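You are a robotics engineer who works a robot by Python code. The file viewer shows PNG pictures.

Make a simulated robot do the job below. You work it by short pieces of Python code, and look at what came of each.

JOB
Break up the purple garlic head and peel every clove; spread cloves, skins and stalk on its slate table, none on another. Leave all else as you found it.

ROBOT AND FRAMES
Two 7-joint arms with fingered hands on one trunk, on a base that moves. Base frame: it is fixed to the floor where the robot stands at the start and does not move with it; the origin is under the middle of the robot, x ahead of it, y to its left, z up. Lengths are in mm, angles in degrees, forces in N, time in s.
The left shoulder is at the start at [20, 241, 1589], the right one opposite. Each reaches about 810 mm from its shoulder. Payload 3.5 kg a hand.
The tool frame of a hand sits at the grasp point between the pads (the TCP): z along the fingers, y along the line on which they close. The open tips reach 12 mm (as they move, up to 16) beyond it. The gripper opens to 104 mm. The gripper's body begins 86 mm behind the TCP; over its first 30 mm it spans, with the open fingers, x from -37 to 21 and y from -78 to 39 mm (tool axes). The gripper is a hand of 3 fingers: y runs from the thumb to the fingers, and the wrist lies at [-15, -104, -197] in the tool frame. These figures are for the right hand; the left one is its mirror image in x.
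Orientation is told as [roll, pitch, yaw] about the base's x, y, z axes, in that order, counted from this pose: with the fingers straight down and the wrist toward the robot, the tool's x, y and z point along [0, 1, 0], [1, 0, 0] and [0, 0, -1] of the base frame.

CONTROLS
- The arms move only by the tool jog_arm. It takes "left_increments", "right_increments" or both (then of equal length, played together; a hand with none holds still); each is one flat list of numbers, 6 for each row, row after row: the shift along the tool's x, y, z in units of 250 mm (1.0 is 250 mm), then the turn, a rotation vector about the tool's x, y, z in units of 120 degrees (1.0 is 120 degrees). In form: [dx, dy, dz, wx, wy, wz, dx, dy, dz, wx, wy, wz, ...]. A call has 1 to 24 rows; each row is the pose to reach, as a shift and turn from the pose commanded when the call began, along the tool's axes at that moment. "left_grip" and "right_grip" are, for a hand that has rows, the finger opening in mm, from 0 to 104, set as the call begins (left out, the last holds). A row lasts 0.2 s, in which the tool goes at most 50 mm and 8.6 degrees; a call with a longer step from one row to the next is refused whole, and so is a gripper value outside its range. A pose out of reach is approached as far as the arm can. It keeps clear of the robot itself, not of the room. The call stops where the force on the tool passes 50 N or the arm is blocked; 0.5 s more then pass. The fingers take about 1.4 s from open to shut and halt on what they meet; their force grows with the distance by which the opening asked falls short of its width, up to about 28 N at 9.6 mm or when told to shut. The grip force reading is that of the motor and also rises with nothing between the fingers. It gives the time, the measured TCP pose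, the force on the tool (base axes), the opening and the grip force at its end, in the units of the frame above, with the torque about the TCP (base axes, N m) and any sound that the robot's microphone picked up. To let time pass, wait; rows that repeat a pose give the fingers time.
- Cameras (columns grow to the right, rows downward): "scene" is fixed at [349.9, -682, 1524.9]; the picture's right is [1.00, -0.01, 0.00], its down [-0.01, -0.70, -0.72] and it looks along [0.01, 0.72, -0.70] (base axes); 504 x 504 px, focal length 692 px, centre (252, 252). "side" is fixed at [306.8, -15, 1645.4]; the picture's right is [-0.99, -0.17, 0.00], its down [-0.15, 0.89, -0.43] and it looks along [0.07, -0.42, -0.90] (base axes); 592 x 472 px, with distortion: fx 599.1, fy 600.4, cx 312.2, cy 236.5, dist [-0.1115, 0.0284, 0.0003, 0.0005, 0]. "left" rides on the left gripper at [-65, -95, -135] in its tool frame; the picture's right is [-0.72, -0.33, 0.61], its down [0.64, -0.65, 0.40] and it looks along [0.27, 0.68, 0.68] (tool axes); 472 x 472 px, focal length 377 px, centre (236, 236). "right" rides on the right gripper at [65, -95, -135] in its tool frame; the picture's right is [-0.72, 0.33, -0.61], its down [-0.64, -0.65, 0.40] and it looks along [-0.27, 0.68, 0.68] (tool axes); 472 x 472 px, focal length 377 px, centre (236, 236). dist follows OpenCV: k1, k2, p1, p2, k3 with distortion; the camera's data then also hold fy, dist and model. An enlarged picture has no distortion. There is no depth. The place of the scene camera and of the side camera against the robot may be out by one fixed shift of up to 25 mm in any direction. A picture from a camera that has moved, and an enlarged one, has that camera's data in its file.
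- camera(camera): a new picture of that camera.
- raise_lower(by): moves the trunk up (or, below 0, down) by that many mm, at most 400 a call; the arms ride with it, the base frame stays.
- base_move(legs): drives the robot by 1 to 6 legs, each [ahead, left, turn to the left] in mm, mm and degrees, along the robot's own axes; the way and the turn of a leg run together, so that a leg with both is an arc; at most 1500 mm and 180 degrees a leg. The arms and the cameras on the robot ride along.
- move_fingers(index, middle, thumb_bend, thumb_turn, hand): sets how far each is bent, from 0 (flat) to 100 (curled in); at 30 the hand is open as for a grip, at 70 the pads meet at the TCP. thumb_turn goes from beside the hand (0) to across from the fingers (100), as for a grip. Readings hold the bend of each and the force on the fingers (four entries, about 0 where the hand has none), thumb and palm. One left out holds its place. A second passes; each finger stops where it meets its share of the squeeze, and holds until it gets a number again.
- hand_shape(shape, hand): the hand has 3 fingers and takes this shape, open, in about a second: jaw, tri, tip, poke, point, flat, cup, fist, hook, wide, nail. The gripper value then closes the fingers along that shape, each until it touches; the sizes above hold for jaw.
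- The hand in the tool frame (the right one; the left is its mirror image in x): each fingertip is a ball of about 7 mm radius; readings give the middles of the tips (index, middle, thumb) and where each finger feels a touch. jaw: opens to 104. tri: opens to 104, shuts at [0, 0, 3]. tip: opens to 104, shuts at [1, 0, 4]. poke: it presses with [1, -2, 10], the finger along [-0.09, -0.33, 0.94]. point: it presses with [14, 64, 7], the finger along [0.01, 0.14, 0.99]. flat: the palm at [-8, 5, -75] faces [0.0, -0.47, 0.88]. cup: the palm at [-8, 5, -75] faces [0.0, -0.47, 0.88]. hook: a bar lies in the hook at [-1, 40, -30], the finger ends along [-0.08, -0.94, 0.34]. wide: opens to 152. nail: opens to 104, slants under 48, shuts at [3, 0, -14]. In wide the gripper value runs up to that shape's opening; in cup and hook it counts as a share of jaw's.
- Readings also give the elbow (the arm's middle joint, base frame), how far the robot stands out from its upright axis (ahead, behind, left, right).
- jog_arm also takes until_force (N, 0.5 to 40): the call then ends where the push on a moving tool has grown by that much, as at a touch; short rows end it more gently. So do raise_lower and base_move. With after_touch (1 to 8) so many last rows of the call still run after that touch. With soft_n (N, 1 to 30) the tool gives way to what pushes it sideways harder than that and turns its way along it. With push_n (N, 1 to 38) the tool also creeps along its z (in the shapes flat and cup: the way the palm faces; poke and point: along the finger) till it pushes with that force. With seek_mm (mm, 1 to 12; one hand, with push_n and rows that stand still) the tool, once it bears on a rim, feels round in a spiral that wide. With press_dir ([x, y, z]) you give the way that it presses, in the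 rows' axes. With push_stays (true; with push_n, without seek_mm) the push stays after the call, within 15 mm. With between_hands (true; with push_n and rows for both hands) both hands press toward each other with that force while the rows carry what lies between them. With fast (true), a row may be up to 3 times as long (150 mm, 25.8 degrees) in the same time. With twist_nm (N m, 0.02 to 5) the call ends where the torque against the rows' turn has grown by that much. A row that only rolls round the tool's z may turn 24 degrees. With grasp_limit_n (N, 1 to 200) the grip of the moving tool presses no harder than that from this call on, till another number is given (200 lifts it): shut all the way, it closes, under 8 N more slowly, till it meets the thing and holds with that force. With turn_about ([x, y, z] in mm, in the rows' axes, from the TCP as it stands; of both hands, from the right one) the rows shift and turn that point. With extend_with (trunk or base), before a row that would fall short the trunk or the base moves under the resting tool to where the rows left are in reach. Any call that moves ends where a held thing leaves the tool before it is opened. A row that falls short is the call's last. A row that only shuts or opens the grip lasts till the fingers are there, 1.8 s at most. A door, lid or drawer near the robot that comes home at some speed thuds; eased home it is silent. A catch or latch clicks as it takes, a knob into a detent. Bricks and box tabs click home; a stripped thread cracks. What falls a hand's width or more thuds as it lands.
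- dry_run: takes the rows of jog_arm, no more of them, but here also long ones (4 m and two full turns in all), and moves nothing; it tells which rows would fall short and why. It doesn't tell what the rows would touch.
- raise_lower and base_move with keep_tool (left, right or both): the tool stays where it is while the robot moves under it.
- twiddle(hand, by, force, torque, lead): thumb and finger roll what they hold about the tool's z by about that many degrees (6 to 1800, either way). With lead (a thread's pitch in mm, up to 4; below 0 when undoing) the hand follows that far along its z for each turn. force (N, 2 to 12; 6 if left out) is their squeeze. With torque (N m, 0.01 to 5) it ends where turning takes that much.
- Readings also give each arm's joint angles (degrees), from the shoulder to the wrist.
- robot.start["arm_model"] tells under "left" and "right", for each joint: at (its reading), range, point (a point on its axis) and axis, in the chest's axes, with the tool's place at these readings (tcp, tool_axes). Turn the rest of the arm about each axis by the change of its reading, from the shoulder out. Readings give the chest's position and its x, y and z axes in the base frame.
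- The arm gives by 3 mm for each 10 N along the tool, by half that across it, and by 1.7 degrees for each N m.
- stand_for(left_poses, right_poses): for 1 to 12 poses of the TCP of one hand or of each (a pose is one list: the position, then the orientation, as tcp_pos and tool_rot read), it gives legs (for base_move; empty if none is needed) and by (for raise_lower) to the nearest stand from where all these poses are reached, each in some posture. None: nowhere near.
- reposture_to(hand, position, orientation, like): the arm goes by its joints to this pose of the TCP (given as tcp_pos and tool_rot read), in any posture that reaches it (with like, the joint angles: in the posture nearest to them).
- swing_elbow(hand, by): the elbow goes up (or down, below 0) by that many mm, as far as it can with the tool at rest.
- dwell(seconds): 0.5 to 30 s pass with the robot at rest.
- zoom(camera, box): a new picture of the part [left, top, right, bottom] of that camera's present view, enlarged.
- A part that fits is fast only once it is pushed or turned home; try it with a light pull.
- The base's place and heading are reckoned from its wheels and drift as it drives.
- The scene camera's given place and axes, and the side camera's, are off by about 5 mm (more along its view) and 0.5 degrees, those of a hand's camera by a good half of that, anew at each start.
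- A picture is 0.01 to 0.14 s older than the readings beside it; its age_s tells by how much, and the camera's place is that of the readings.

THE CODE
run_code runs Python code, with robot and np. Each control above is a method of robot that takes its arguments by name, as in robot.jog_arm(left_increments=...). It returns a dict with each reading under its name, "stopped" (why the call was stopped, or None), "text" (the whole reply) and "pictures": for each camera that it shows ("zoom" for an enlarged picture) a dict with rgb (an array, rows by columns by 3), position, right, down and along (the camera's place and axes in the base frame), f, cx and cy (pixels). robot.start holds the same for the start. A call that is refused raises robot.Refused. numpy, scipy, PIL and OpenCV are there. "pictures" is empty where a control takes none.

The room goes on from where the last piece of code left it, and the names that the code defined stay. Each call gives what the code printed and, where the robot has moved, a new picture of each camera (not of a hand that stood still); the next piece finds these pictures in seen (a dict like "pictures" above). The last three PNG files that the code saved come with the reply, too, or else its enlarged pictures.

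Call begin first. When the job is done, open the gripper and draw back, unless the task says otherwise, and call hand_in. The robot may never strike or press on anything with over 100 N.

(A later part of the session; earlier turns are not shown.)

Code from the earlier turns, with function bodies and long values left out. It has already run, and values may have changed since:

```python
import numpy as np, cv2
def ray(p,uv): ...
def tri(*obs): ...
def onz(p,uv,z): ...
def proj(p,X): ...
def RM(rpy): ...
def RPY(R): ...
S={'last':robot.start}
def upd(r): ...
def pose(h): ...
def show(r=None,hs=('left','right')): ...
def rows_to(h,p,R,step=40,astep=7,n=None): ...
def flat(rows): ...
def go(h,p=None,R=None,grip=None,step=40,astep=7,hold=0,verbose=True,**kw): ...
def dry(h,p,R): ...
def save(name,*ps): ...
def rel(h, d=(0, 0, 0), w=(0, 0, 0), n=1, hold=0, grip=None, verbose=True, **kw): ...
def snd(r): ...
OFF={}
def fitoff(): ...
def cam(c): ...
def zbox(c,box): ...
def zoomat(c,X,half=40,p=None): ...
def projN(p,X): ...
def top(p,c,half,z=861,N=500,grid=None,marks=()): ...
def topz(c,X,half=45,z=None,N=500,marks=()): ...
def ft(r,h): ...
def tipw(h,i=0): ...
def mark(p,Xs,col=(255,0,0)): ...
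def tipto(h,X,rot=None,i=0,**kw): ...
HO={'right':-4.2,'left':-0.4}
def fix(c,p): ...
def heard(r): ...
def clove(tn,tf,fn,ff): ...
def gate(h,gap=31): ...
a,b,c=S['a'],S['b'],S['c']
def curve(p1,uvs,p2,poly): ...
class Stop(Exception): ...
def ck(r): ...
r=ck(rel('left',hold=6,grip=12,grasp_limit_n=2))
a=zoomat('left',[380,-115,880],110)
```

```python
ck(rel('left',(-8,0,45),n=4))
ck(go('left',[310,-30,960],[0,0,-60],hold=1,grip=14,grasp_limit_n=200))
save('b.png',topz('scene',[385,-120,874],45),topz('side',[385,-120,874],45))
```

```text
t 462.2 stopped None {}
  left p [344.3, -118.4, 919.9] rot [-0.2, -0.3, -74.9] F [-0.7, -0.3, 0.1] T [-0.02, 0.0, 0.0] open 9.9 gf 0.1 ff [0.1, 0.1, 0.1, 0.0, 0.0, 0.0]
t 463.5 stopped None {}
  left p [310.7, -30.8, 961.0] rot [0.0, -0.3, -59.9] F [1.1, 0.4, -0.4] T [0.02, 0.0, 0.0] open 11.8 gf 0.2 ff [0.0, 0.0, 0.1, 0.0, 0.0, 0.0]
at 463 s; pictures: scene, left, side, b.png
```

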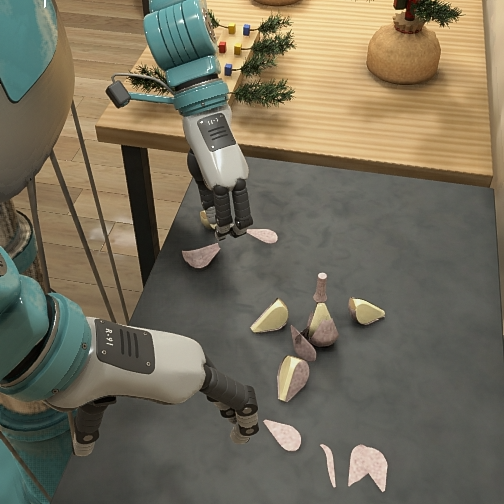

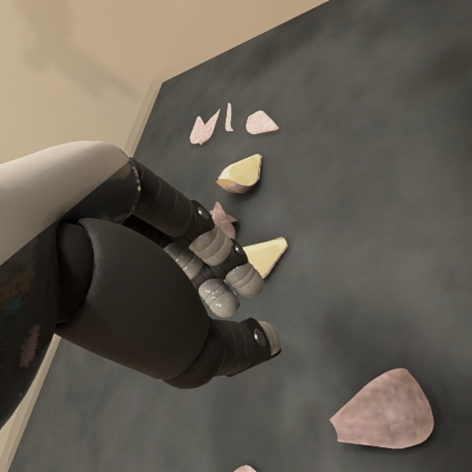

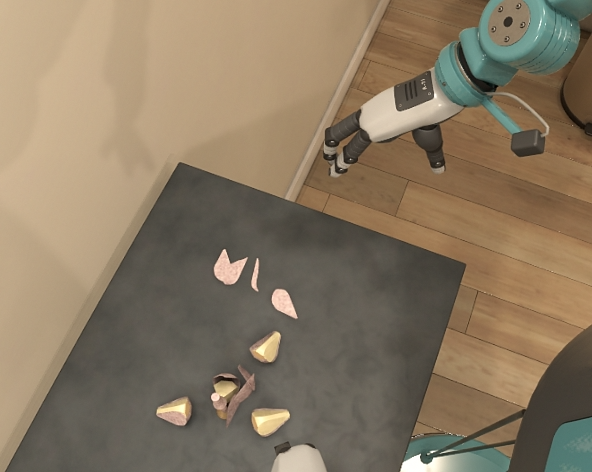

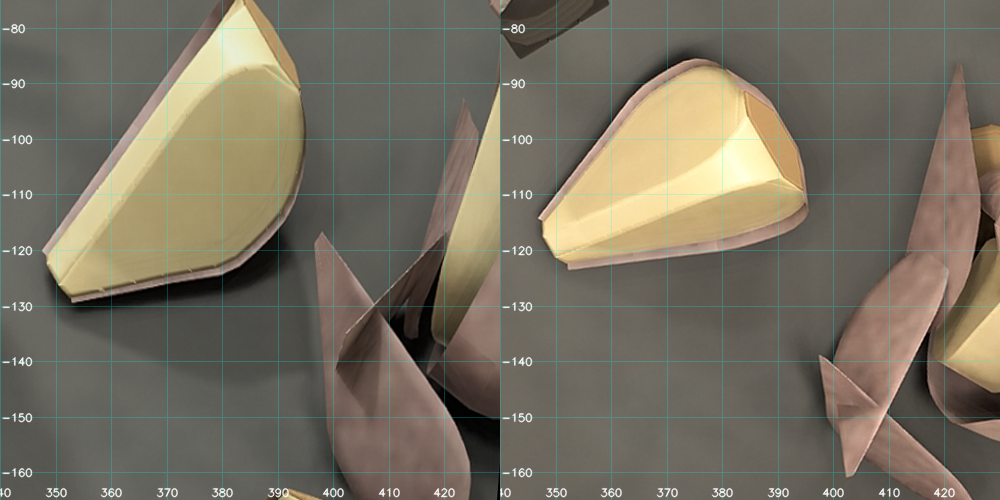

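```python
def U(a): return np.array([np.cos(np.radians(a)),np.sin(np.radians(a)),0.])
def Z(z): return np.array([0,0,float(z)])
tip=np.array([349.5,-119,0]);hd=209;psi=-62
P=tip-U(hd)*36
ck(go('left',P-U(psi)*2+Z(915),[0,0,psi],grip=44,hold=1,grasp_limit_n=200))
ck(go('left',P-U(psi)*2+Z(874.5),[0,0,psi],step=8,hold=1,until_force=4))
a=zoomat('left',P+Z(880),110)
r=ck(go('left',P+Z(874.5),[0,0,psi],hold=6,grip=12,grasp_limit_n=3)); ft(r,'left')
b=zoomat('left',P+Z(880),110)
save('a.png',a,b)
r=ck(rel('left',(-3,0,8),n=3,hold=1));ft(r,'left')
```

```text
t 464.6 stopped None {}
  left p [379.5, -99.0, 912.3] rot [0.0, 0.5, -62.2] F [0.1, -0.2, 0.2] T [-0.03, -0.03, -0.01] open 40.6 gf 0.0 ff [0.0, 0.0, 0.0, 0.0, 0.2, 0.1]
t 466.5 stopped None {}
  left p [381.2, -100.9, 874.7] rot [-0.4, 0.1, -62.1] F [0.4, -0.4, 0.4] T [0.01, 0.02, 0.0] open 40.6 gf 0.0 ff [0.1, 0.0, 0.0, 0.0, 0.1, 0.1]
t 468.0 stopped None {}
  left p [381.0, -101.4, 874.5] rot [0.2, -0.2, -62.1] F [-0.7, -1.1, 1.4] T [-0.04, 0.02, 0.02] open 22.2 gf 3.1 ff [2.8, 0.7, 0.0, 0.1, 3.0, 0.0]
   tips [[-6.3, 18.5, 4.0], [11.1, 19.5, 4.3], [-0.2, -20.3, 3.1]] touch [[-3.9, 14.2, 7.0], [5.7, 14.6, 2.0], [1.7, -14.7, 6.2]]
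t 469.4 stopped None {}
  left p [377.1, -100.5, 882.9] rot [0.2, -0.2, -62.1] F [-1.0, 0.0, -0.5] T [0.03, 0.03, -0.01] open 21.7 gf 3.0 ff [1.3, 0.9, 0.0, 0.0, 2.0, 0.0]
   tips [[-5.8, 15.7, 3.6], [10.8, 18.0, 2.8], [-0.1, -18.6, 3.4]] touch [[-2.8, 10.9, 6.3], [7.4, 13.6, 2.4], [1.0, -11.8, 5.1]]
at 469 s; pictures: scene, left, side, a.png
```

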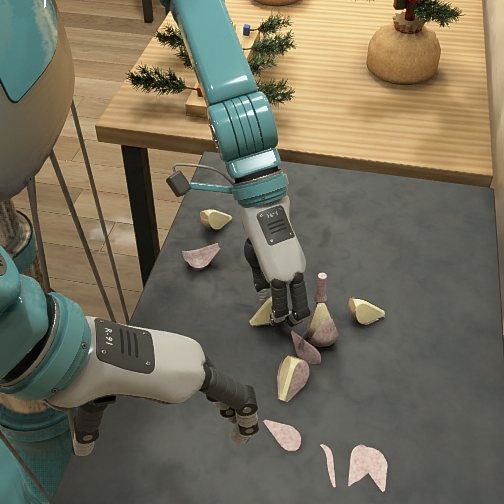

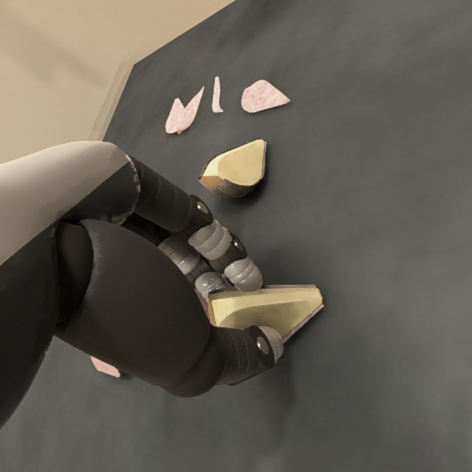

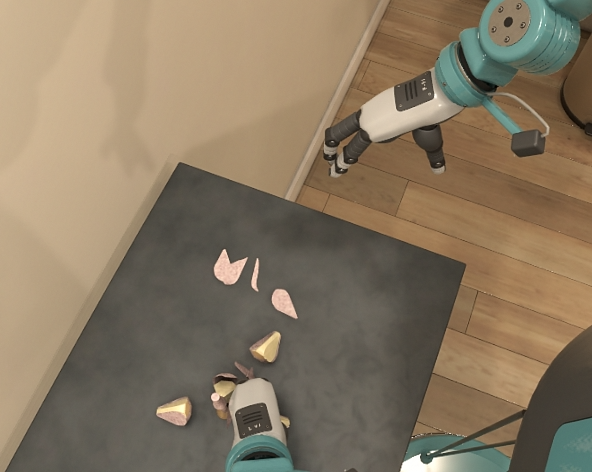

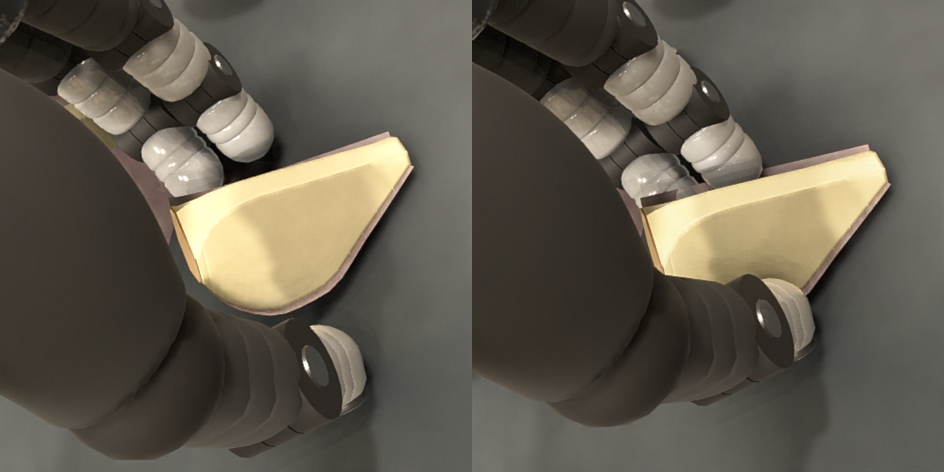

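```python
RIM=np.array([(0,5.4,868),(11,10,869),(20,13.5,869.2),(25.3,15.8,869.6),(30.5,17.1,872),(36,17.5,876),(39.6,16.8,880),(42.8,13.5,886),(42.5,11.8,892.6)])
def rimpts(tip,hd):
    t=np.array([tip[0],tip[1],0.])
    return [t-U(hd)*d+s*U(hd+90)*w+Z(z) for d,w,z in RIM for s in(1,-1)]
im=mark(a,rimpts(tip,209))
c=zoomat('left',P+Z(880),110);d=zoomat('scene',P+Z(880),36)
save('a.png',im,mark(c,[tipw('left',i) for i in range(3)]))
save('b.png',mark(d,[tipw('left',i) for i in range(3)]))
print(HO,OFF)
```

```text
{'right': -4.2, 'left': -0.4} {'side': array([-7.1, 10.4, -3.6]), 'scene': array([-4.7, 21.3,  1. ])}
at 470 s; pictures: a.png, b.png
```

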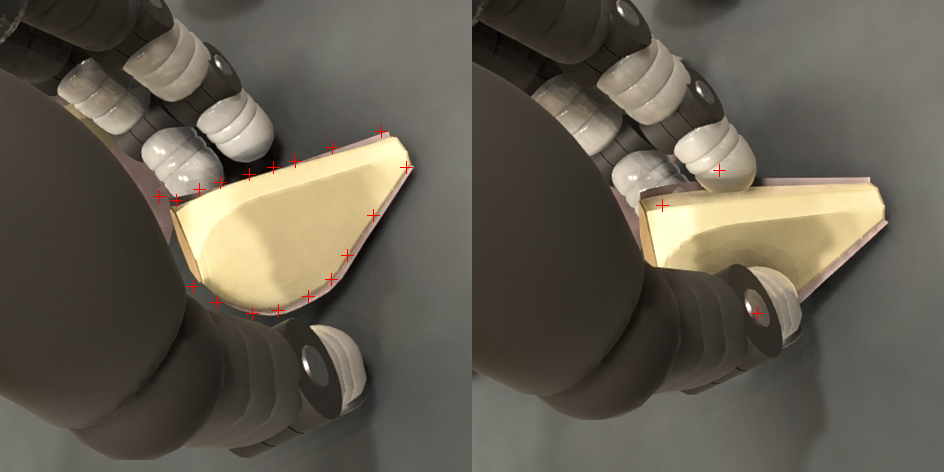

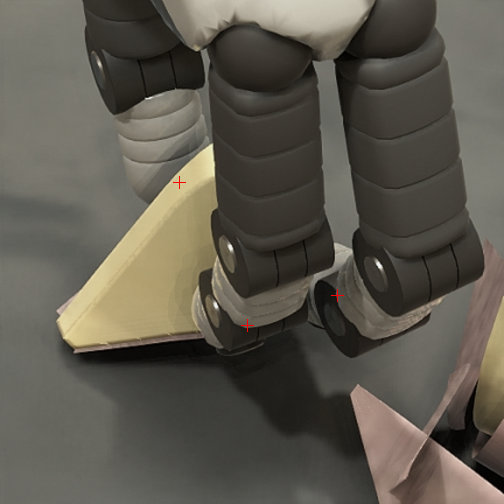

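```python
r=ck(go('left',[350,-100,879],[0,0,-55],step=4,astep=3));ft(r,'left')
r=ck(go('left',[320,-105,879],[0,0,-2],step=4,astep=4,hold=1));ft(r,'left')
r=ck(go('left',[320,-105,875.5],[0,0,-2],step=2,hold=1))
r=ck(rel('left',hold=6,grip=48))
r=ck(rel('left',(0,0,50),n=4,hold=1))
save('a.png',zoomat('left',[315,-115,880],110),zoomat('scene',[315,-120,885],40))
```

```text
t 471.7 stopped None {}
  left p [350.4, -101.2, 878.7] rot [0.1, -0.2, -54.9] F [0.3, -0.7, -0.3] T [0.02, 0.03, -0.01] open 21.7 gf 2.7 ff [1.9, 1.2, 0.0, 0.0, 2.1, 0.0]
   tips [[-6.2, 14.8, 3.9], [10.8, 18.0, 2.8], [-0.1, -18.6, 3.4]] touch [[-2.6, 12.0, 6.4], [7.2, 13.8, 1.6], [0.7, -12.3, 4.7]]
t 475.0 stopped None {}
  left p [319.3, -103.4, 878.4] rot [0.1, 0.1, -1.8] F [-1.1, -1.5, 0.6] T [-0.02, 0.03, -0.02] open 21.7 gf 2.4 ff [1.6, 1.1, 0.0, 0.0, 2.1, 0.0]
   tips [[-6.2, 14.8, 3.9], [10.8, 18.0, 2.8], [-0.1, -18.6, 3.4]] touch [[-2.8, 10.4, 5.5], [6.8, 14.3, 2.0], [0.7, -11.8, 5.6]]
t 475.8 stopped None {}
  left p [320.2, -105.6, 876.4] rot [0.1, 0.1, -2.0] F [0.1, 1.9, 2.4] T [-0.02, 0.02, -0.03] open 21.9 gf 2.9 ff [1.9, 1.5, 0.0, 0.0, 3.0, 0.0]
t 478.4 stopped None {}
  left p [320.2, -105.8, 876.5] rot [0.1, 0.1, -1.9] F [-0.1, 0.6, -0.5] T [0.02, 0.01, -0.01] open 46.7 gf 0.0 ff [0.0, 0.1, 0.0, 0.0, 0.0, 0.0]
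t 479.7 stopped None {}
  left p [319.8, -106.5, 925.7] rot [0.1, 0.1, -1.9] F [-0.8, -0.7, 0.3] T [-0.01, 0.0, -0.04] open 46.7 gf 0.0 ff [0.0, 0.0, 0.0, 0.0, 0.1, 0.0]
at 480 s; pictures: scene, left, side, a.png
```

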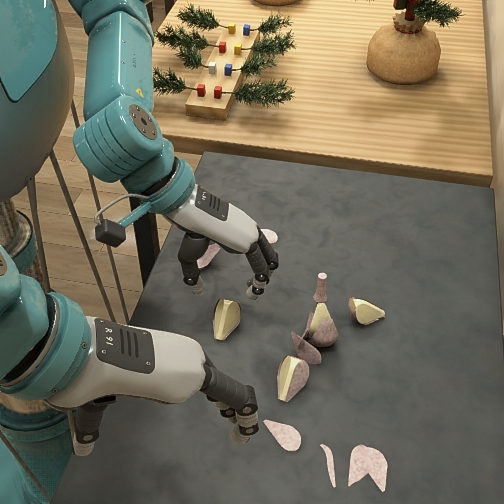

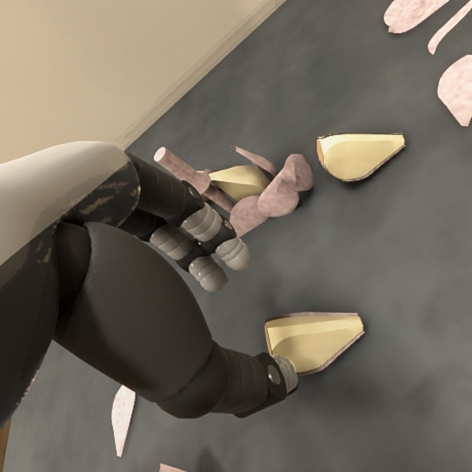

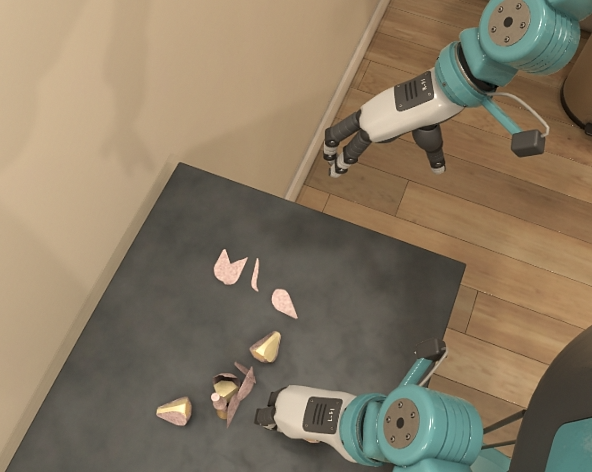

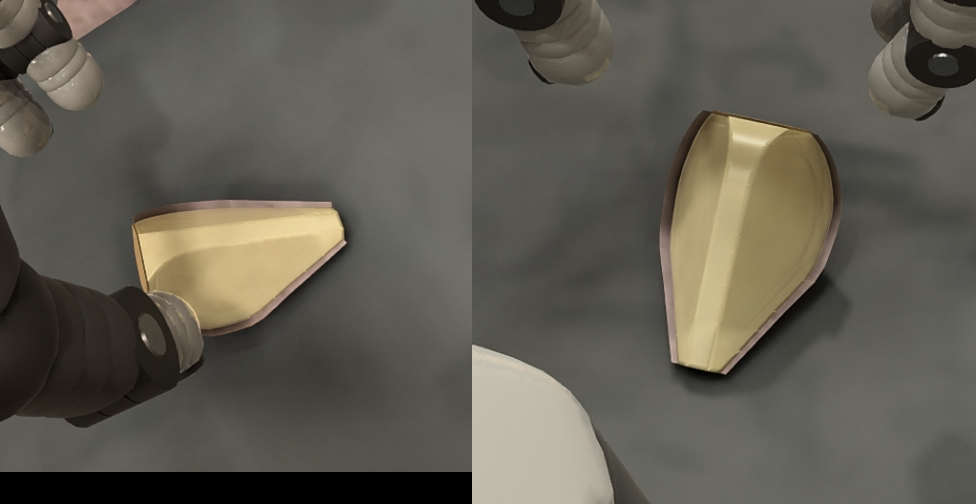

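```python
ck(go('left',[300,-10,965],[0,0,-60],hold=1,grip=60,grasp_limit_n=200))
a=zoomat('scene',[280,2,872],26); b=zoomat('left',[280,2,872],60)
S['a'],S['b']=a,b
save('a.png',a,b)
save('b.png',topz('scene',[280,2,870],36),topz('left',[280,2,870],36))
```

```text
t 482.1 stopped None {}
  left p [300.8, -10.4, 965.6] rot [0.0, -0.1, -60.1] F [-0.1, -0.1, 0.9] T [0.02, 0.02, 0.0] open 57.2 gf 0.1 ff [0.0, 0.0, 0.1, 0.0, 0.0, 0.0]
at 482 s; pictures: scene, left, side, a.png, b.png
```

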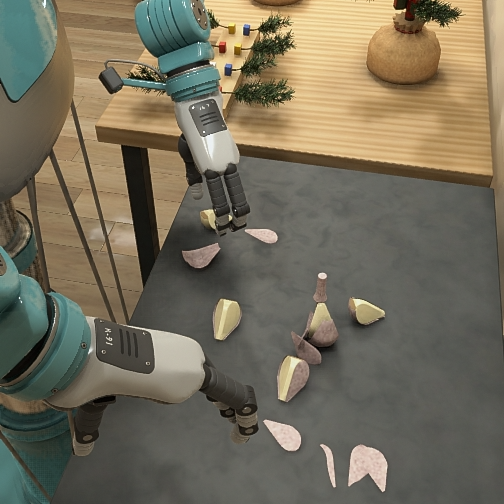

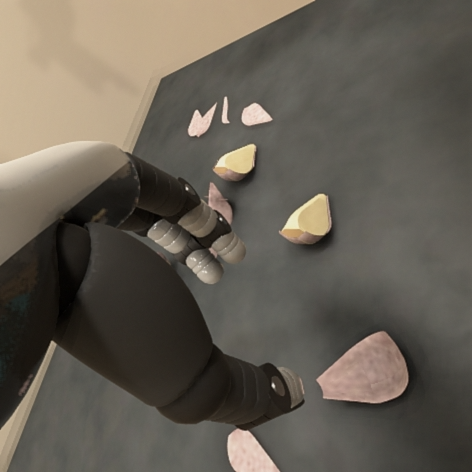

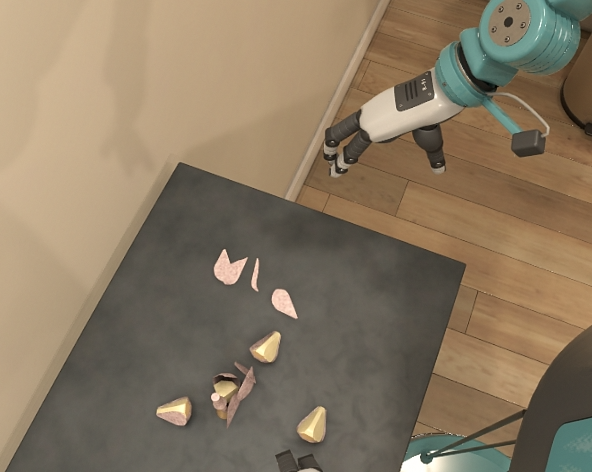

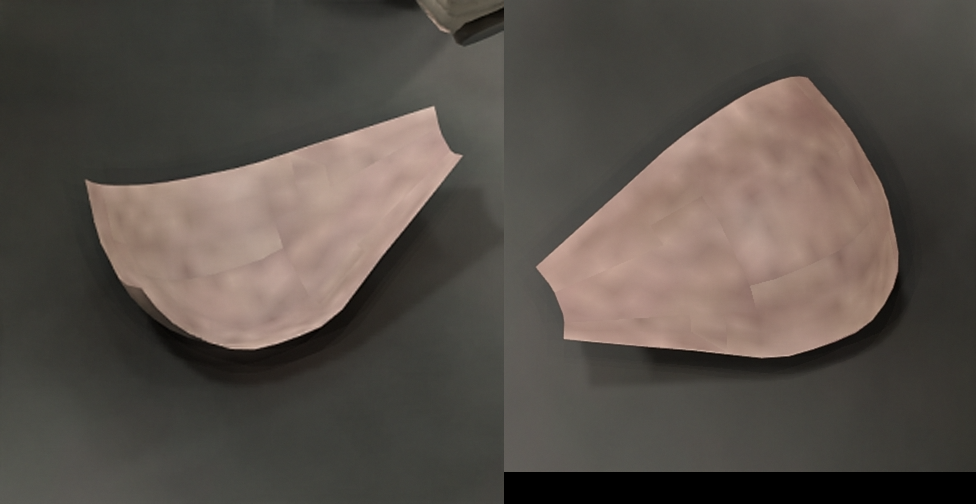

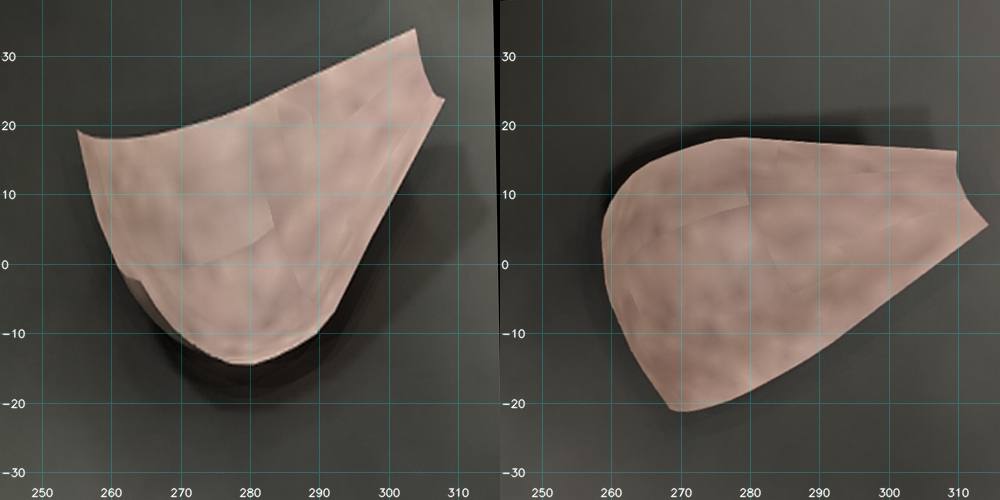

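```python
a,b=S['a'],S['b']
tipc,footc,u,ang=clove(tri((a,(462,155)),(b,(33,267))),tri((a,(434,107)),(b,(60,339))),tri((a,(140,288)),(b,(300,77))),tri((a,(86,180)),(b,(392,245))))
P=np.array([276,2,0.]);psi=ang-90
ck(go('left',P+Z(905),[0,0,psi],grip=46,hold=1))
ck(go('left',P+Z(874),[0,0,psi],step=8,hold=1,until_force=4))
a=zoomat('left',P+Z(875),110)
r=ck(rel('left',hold=6,grip=4,grasp_limit_n=1.5)); ft(r,'left')
b=zoomat('left',P+Z(875),110)
save('a.png',a,b,zoomat('scene',P+Z(875),36))
```

```text
(array([307.9,   8. , 884.3]), array([1.1, 1.1]))
(array([303.8,  17.9, 884.1]), array([1., 1.]))
(array([265.2, -17.2, 884.3]), array([0.7, 0.7]))
(array([256.1,   5.4, 882.8]), array([0.9, 0.9]))
tip [305.8  13.  884.2] foot [260.6  -5.9 883.6] dir 22.678335111332952 len 48.978173593338525 elev 0.751786594986365
t 483.2 stopped None {}
  left p [275.6, 3.4, 904.3] rot [0.1, 0.0, -67.6] F [0.2, 0.6, -0.5] T [0.01, -0.03, -0.05] open 45.9 gf 0.2 ff [0.0, 0.0, 0.0, 0.0, 0.0, 0.1]
t 484.7 stopped None {}
  left p [275.9, 1.0, 875.4] rot [0.1, 0.0, -67.0] F [-0.5, 0.4, 0.5] T [-0.01, -0.01, -0.02] open 46.2 gf 0.0 ff [0.1, 0.0, 0.0, 0.0, 0.1, 0.0]
t 486.5 stopped stopped in row 3 (left hand): the held thing left the tool; the commanded pose is now the measured one {}
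  left p [276.0, 0.8, 875.1] rot [0.1, 0.0, -67.0] F [-0.8, -0.1, 0.8] T [-0.01, 0.0, -0.04] open 12.1 gf 0.0 ff [0.0, 0.0, 0.1, 0.0, 0.0, 0.1]
Traceback (most recent call last):
  File "code127", line 7, in <module>
    r=ck(rel('left',hold=6,grip=4,grasp_limit_n=1.5)); ft(r,'left')
  File "code121", line 3, in ck
    if r['stopped']: raise Stop(r['stopped'])
                     ^^^^^^^^^^^^^^^^^^^^^^^^
Stop: stopped in row 3 (left hand): the held thing left the tool; the commanded pose is now the measured one
at 487 s; pictures: scene, left, side, 969_zoom.png
```

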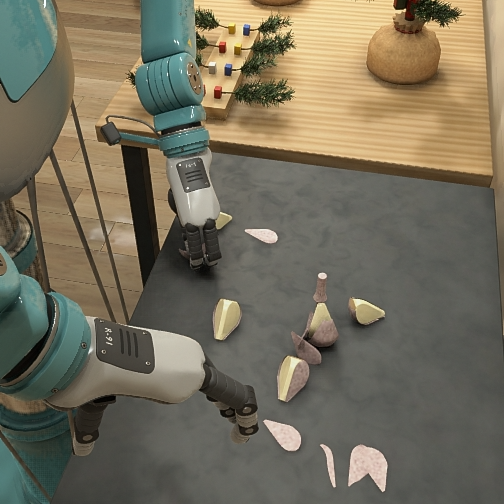

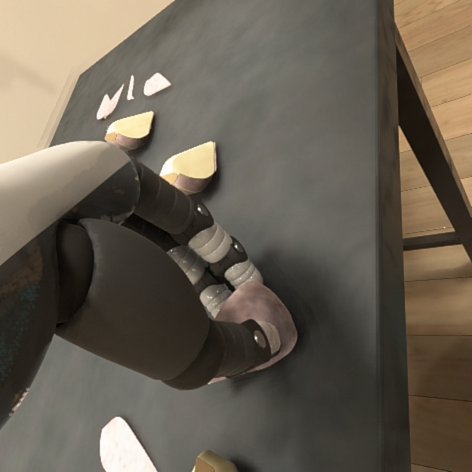

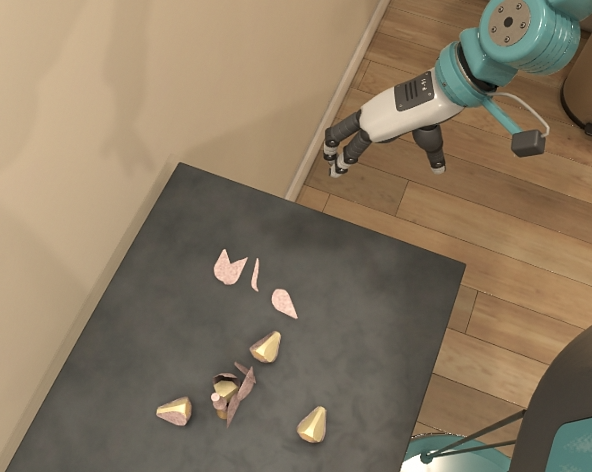

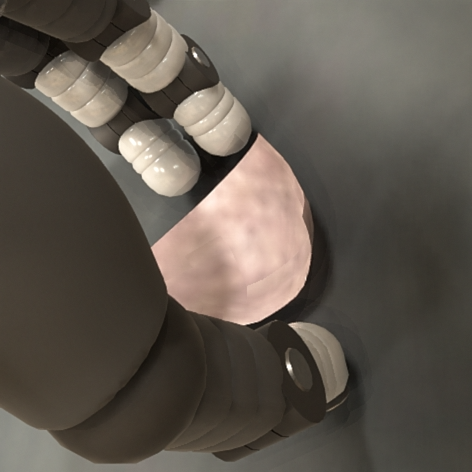

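```python
r=S['last'];ft(r,'left')
save('a.png',zoomat('left',P+Z(875),80),zoomat('scene',P+Z(875),30))
```

```text
tips [[-5.8, 13.8, 3.0], [11.4, 10.4, 3.7], [-0.5, -14.7, 3.2]] touch None
at 488 s; pictures: a.png
```

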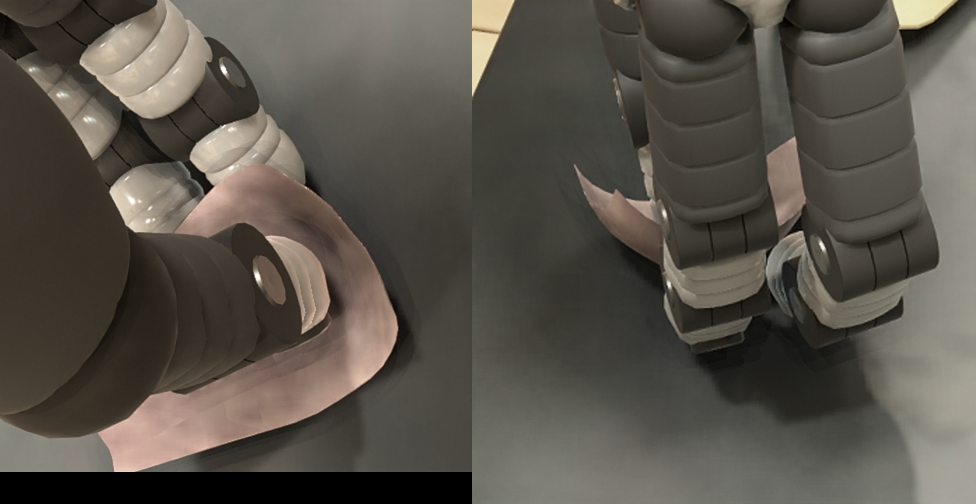

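```python
ck(rel('left',(0,0,30),n=6,hold=1,grip=18,grasp_limit_n=200))
ck(go('left',[300,-10,965],[0,0,-80],hold=1,grip=104))
a=zoomat('scene',[316,-118,878],28); b=zoomat('side',[316,-118,878],28)
S['a'],S['b']=a,b
save('a.png',a,b)
save('b.png',topz('scene',[316,-118,872],40),topz('side',[316,-118,872],40))
```

```text
t 489.1 stopped None {}
  left p [276.5, 2.6, 904.5] rot [0.0, 0.0, -67.0] F [-0.5, 0.4, 0.7] T [-0.01, -0.03, -0.01] open 17.6 gf 0.2 ff [0.0, 0.0, 0.0, 0.0, 0.0, 0.0]
t 490.2 stopped None {}
  left p [298.6, -10.0, 965.1] rot [-0.2, -0.1, -79.9] F [0.1, 0.3, -0.1] T [0.0, -0.01, 0.0] open 96.6 gf 0.1 ff [0.0, 0.0, 0.0, 0.0, 0.1, 0.0]
at 491 s; pictures: scene, left, side, a.png, b.png
```

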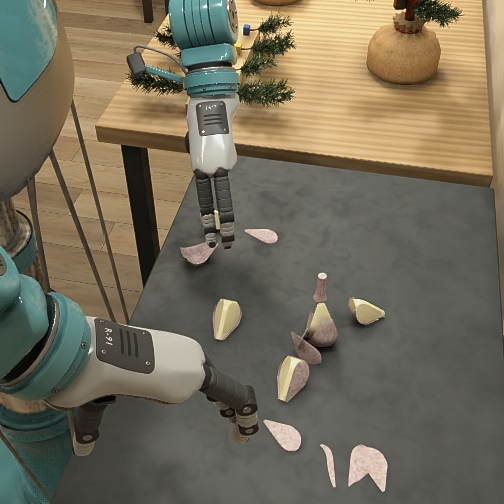

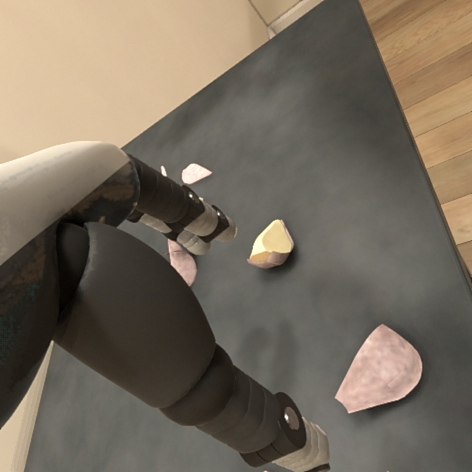

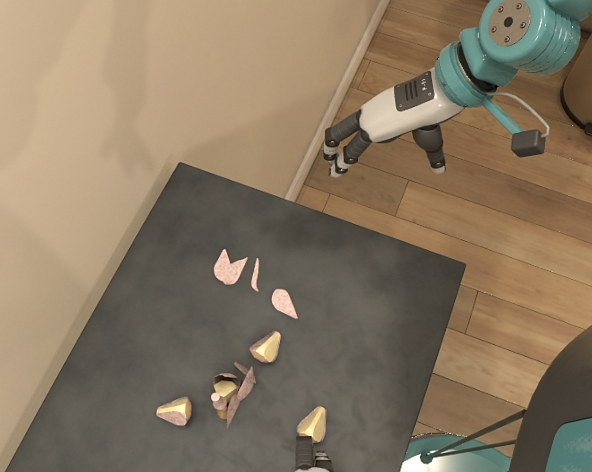

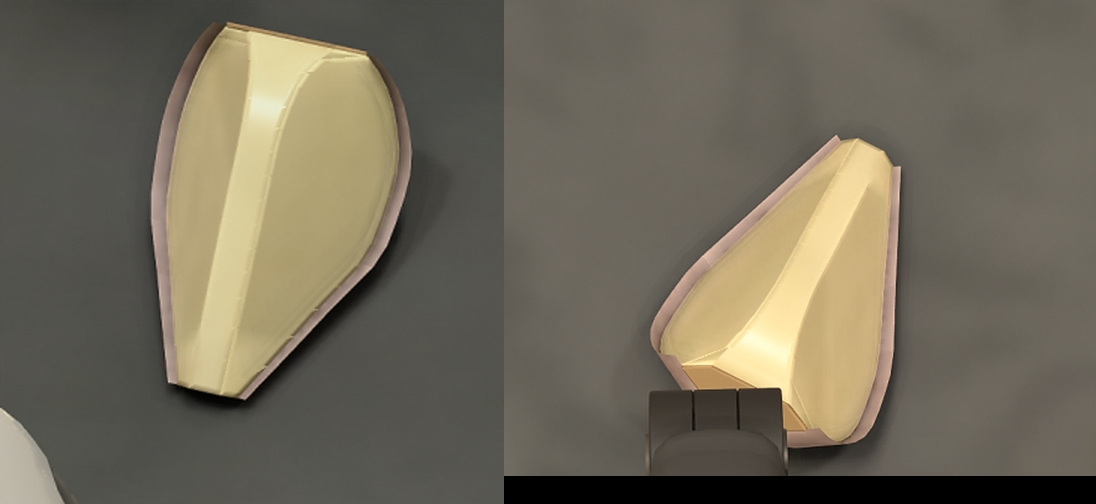

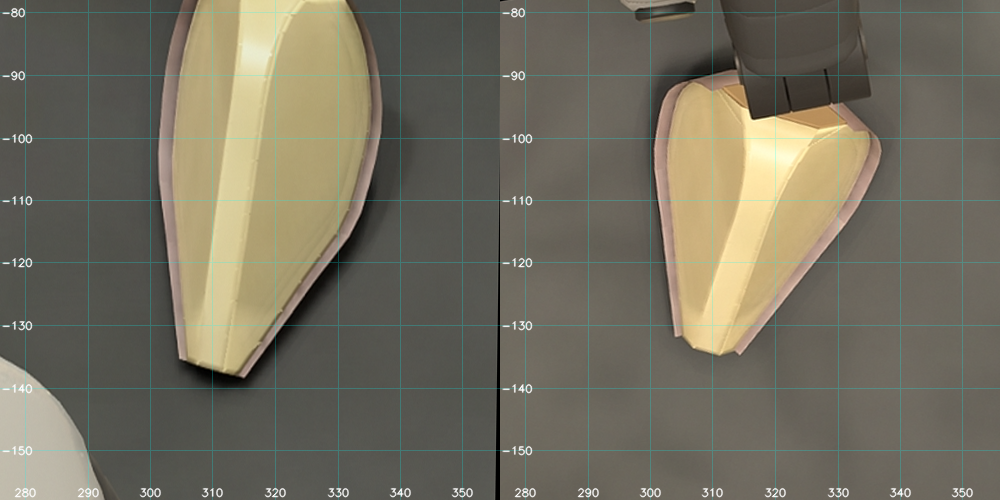

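```python
def vtool(h):
    t=np.array(S['last'][h+'_fingertips']);return (t[0]+t[1])/2
def vw(h):
    p,R=pose(h);return p+R@vtool(h)
def vto(h,X,rot=None,**kw):
    p,R=pose(h)
    if rot is not None:R=RM(rot)
    return go(h,np.array(X,float)-R@vtool(h),R,**kw)
tip=np.array([309.8,-133.5,0]);hd=256;psi=hd-360
ft(S['last'],'left')
X=tip-U(hd)*24
R=RM([0,0,psi])
dry('left',tip+U(hd)*15+Z(875)-R@vtool('left'),R)
ck(vto('left',X+Z(908),[0,0,psi],hold=2));print(vw('left'))
save('a.png',zoomat('left',X+Z(890),90),zoomat('scene',X+Z(890),36))
```

```text
tips [[-5.7, 53.7, 4.1], [11.2, 56.9, 4.3], [0.0, -56.5, 1.6]] touch None
every row is in reach
left fingertips at the last pose, as now bent (base frame): [[299.0, -145.0, 875.0], [314.0, -154.0, 875.0], [333.0, -36.0, 878.0]]
t 494.7 stopped None {}
  left p [327.5, -57.1, 913.2] rot [0.2, 0.4, -103.9] F [0.5, 0.0, 1.1] T [0.01, 0.0, 0.03] open 96.2 gf 0.1 ff [0.1, 0.0, 0.0, 0.1, 0.1, 0.0]
[ 316.5 -112.3  908.8]
at 495 s; pictures: scene, left, side, a.png
```

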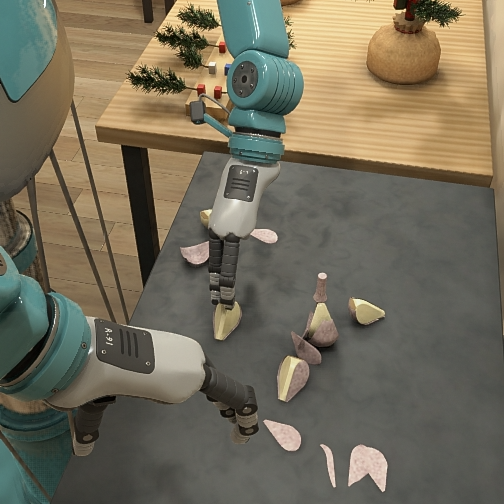

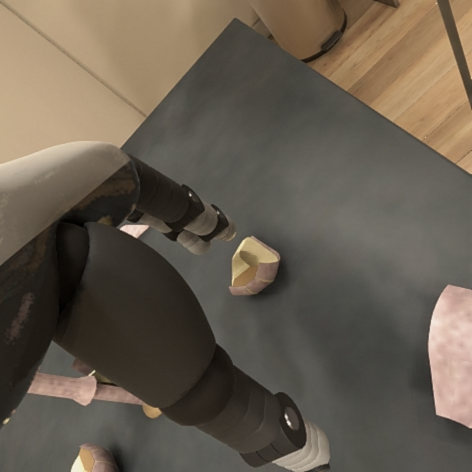

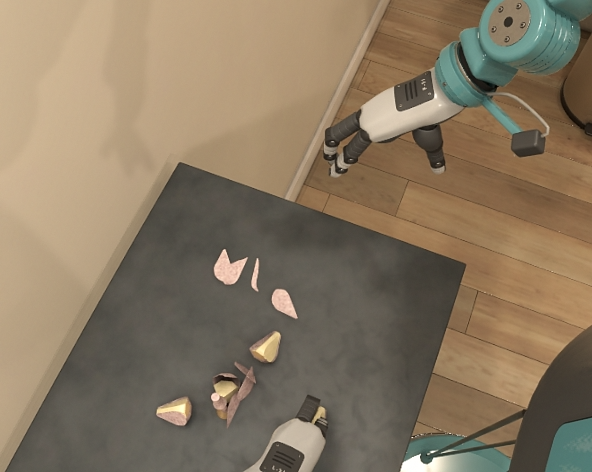

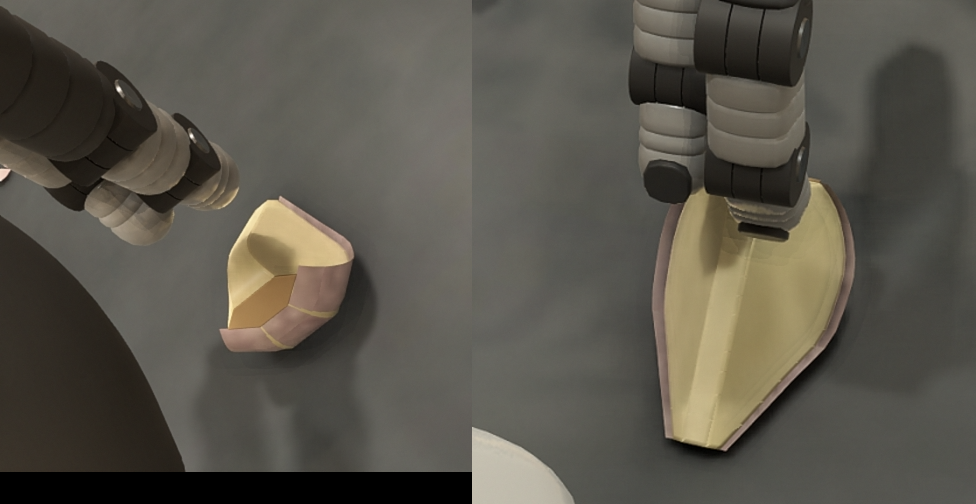

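```python
r=upd(robot.hand_shape(shape='jaw',hand='left'));r=upd(robot.dwell(seconds=1));ft(r,'left')
ck(vto('left',X+Z(902),[0,0,psi],hold=2));print(vw('left'))
a=zoomat('scene',X+Z(890),30)
r=vto('left',X+Z(886),[0,0,psi],step=1.5,until_force=2);ft(r,'left');print(vw('left'))
save('a.png',a,zoomat('left',X+Z(890),60),zoomat('scene',X+Z(890),30))
```

```text
tips [[-6.6, 59.4, 3.6], [10.9, 58.7, 4.0], [-0.2, -60.0, 0.9]] touch None
t 499.7 stopped None {}
  left p [327.7, -51.4, 905.0] rot [-0.2, -0.1, -104.4] F [0.3, 0.8, 0.0] T [-0.02, -0.01, 0.0] open 95.2 gf 0.0 ff [0.0, 0.0, 0.0, 0.0, 0.0, 0.0]
[ 315.1 -109.1  901.3]
t 502.3 stopped None {}
  left p [327.7, -53.0, 890.5] rot [0.2, -0.2, -103.8] F [1.0, 0.3, 1.8] T [-0.12, 0.03, 0.05] open 95.7 gf 0.0 ff [0.5, 1.5, 0.0, 0.1, 0.1, 0.0]
   tips [[-6.6, 59.4, 3.6], [12.3, 59.5, 3.5], [-0.2, -60.0, 0.9]] touch [[-0.8, 56.6, 4.6], [6.3, 56.7, 5.3], None]
[ 316.3 -111.4  887.2]
at 503 s; pictures: scene, left, side, a.png
```

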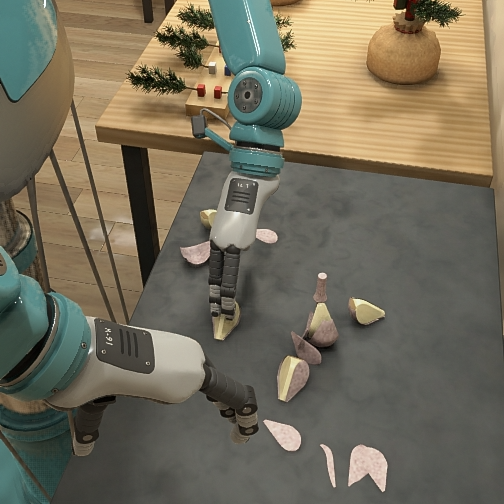

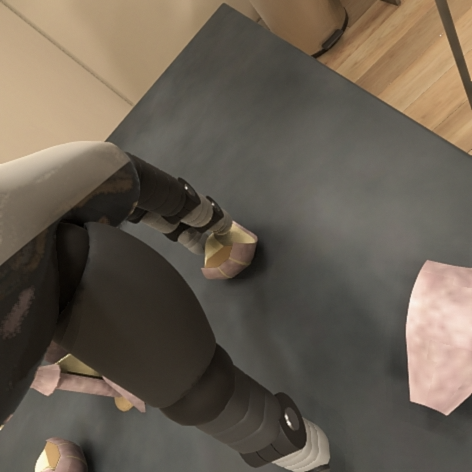

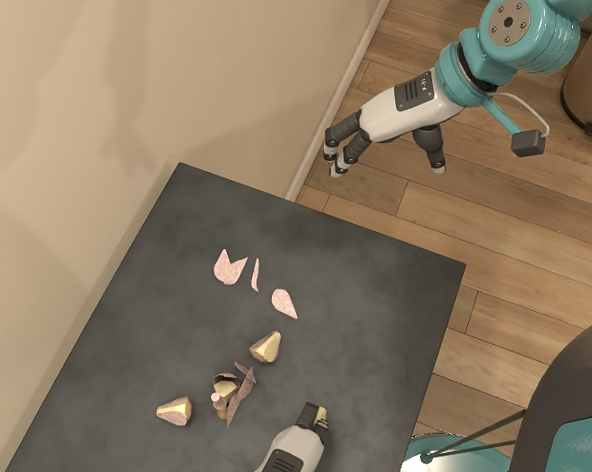

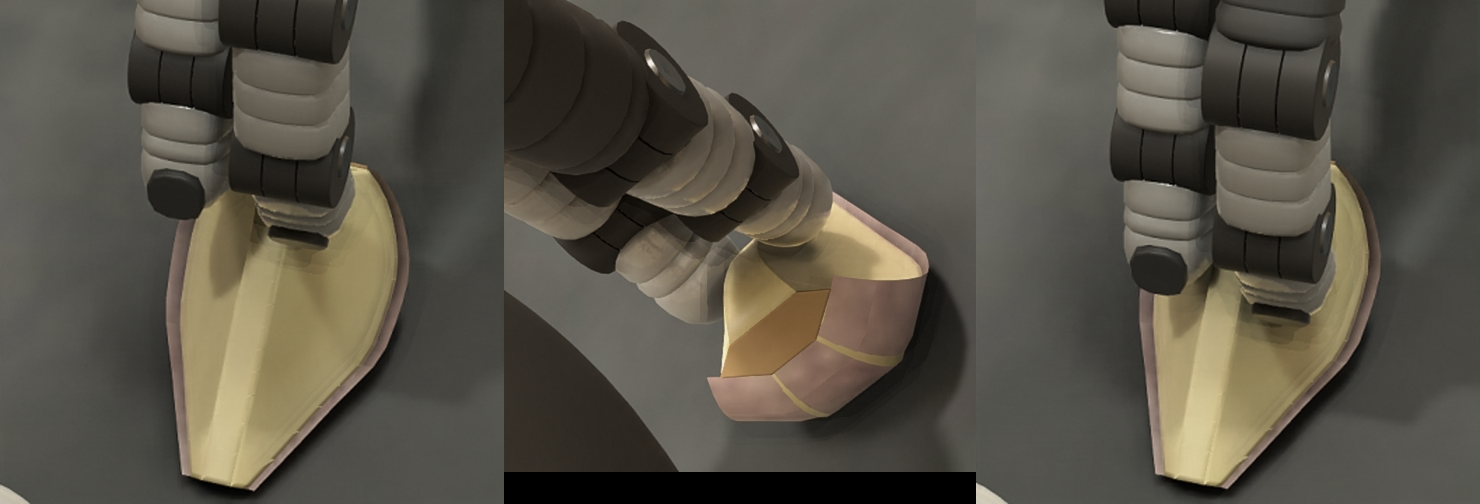

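```python
r=rel('left',-U(hd)*24,n=20,push_n=3);ft(r,'left');print(vw('left'),heard(r))
save('a.png',zoomat('left',vw('left'),70),zoomat('scene',vw('left'),36))
```

```text
t 509.1 stopped None {}
  left p [333.1, -30.1, 880.4] rot [0.4, -0.1, -103.9] F [-0.7, -1.0, -0.4] T [-0.01, 0.02, -0.02] open 94.2 gf 0.0 ff [0.5, 0.2, 0.0, 0.0, 0.1, 0.0]
   tips [[-4.7, 50.7, 4.2], [11.1, 59.1, 3.9], [-0.2, -60.0, 0.9]] touch [[0.2, 50.2, 6.9], None, None]
[323.  -84.2 876.5] None
at 509 s; pictures: scene, left, side, a.png
```

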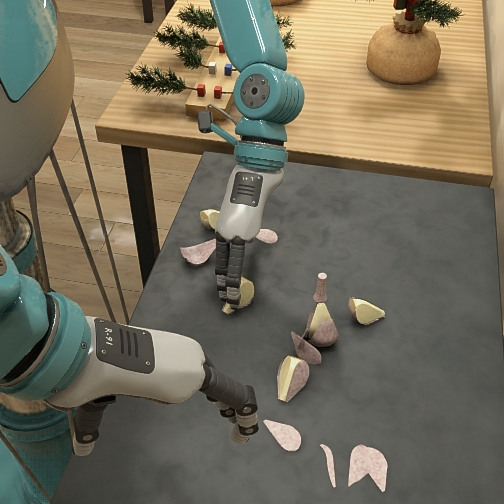

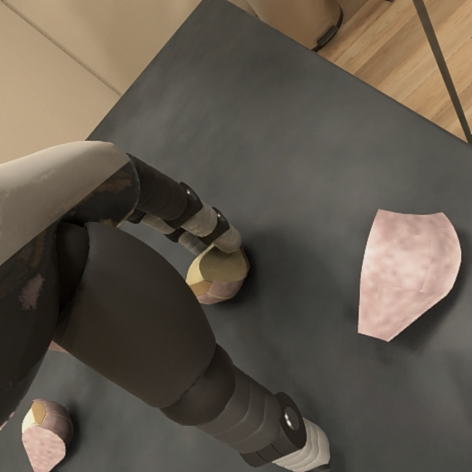

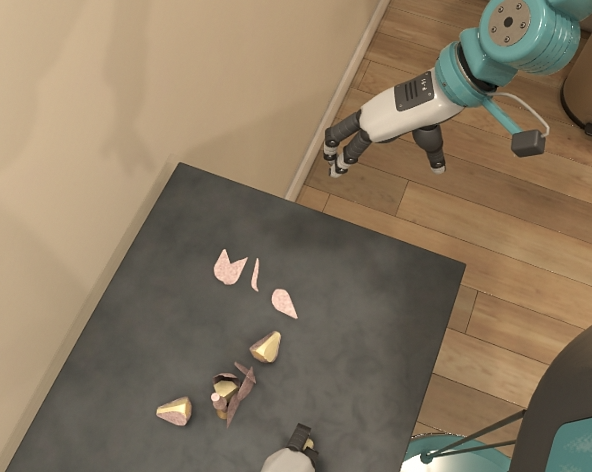

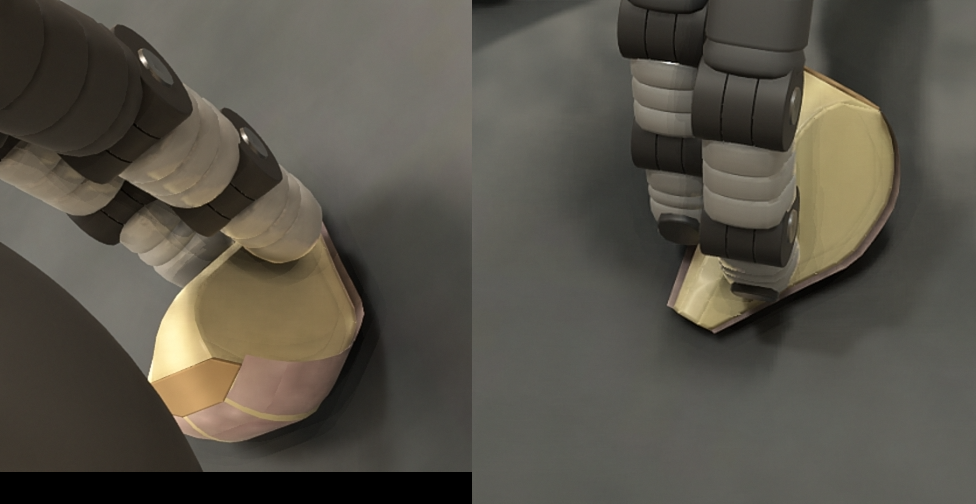

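```python
ck(rel('left',(0,0,40),n=4))
ck(go('left',[310,10,965],[0,0,-50],hold=1,grip=12))
a=zoomat('scene',[332,-80,878],28); b=zoomat('side',[332,-80,878],28)
S['a'],S['b']=a,b
save('a.png',a,b)
save('b.png',topz('scene',[332,-80,872],40),topz('side',[332,-80,872],40))
```

```text
t 512.5 stopped None {}
  left p [334.5, -29.3, 921.9] rot [0.4, 0.0, -103.9] F [-0.4, -0.6, 1.0] T [-0.03, 0.01, -0.04] open 97.0 gf 0.1 ff [0.0, 0.1, 0.0, 0.1, 0.1, 0.1]
t 514.7 stopped None {}
  left p [309.2, 10.2, 964.8] rot [-0.3, 0.2, -49.7] F [-0.4, -0.3, -0.5] T [-0.01, -0.01, 0.01] open 12.2 gf 0.1 ff [0.0, 0.0, 0.0, 0.0, 0.0, 0.0]
at 515 s; pictures: scene, left, side, a.png, b.png
```

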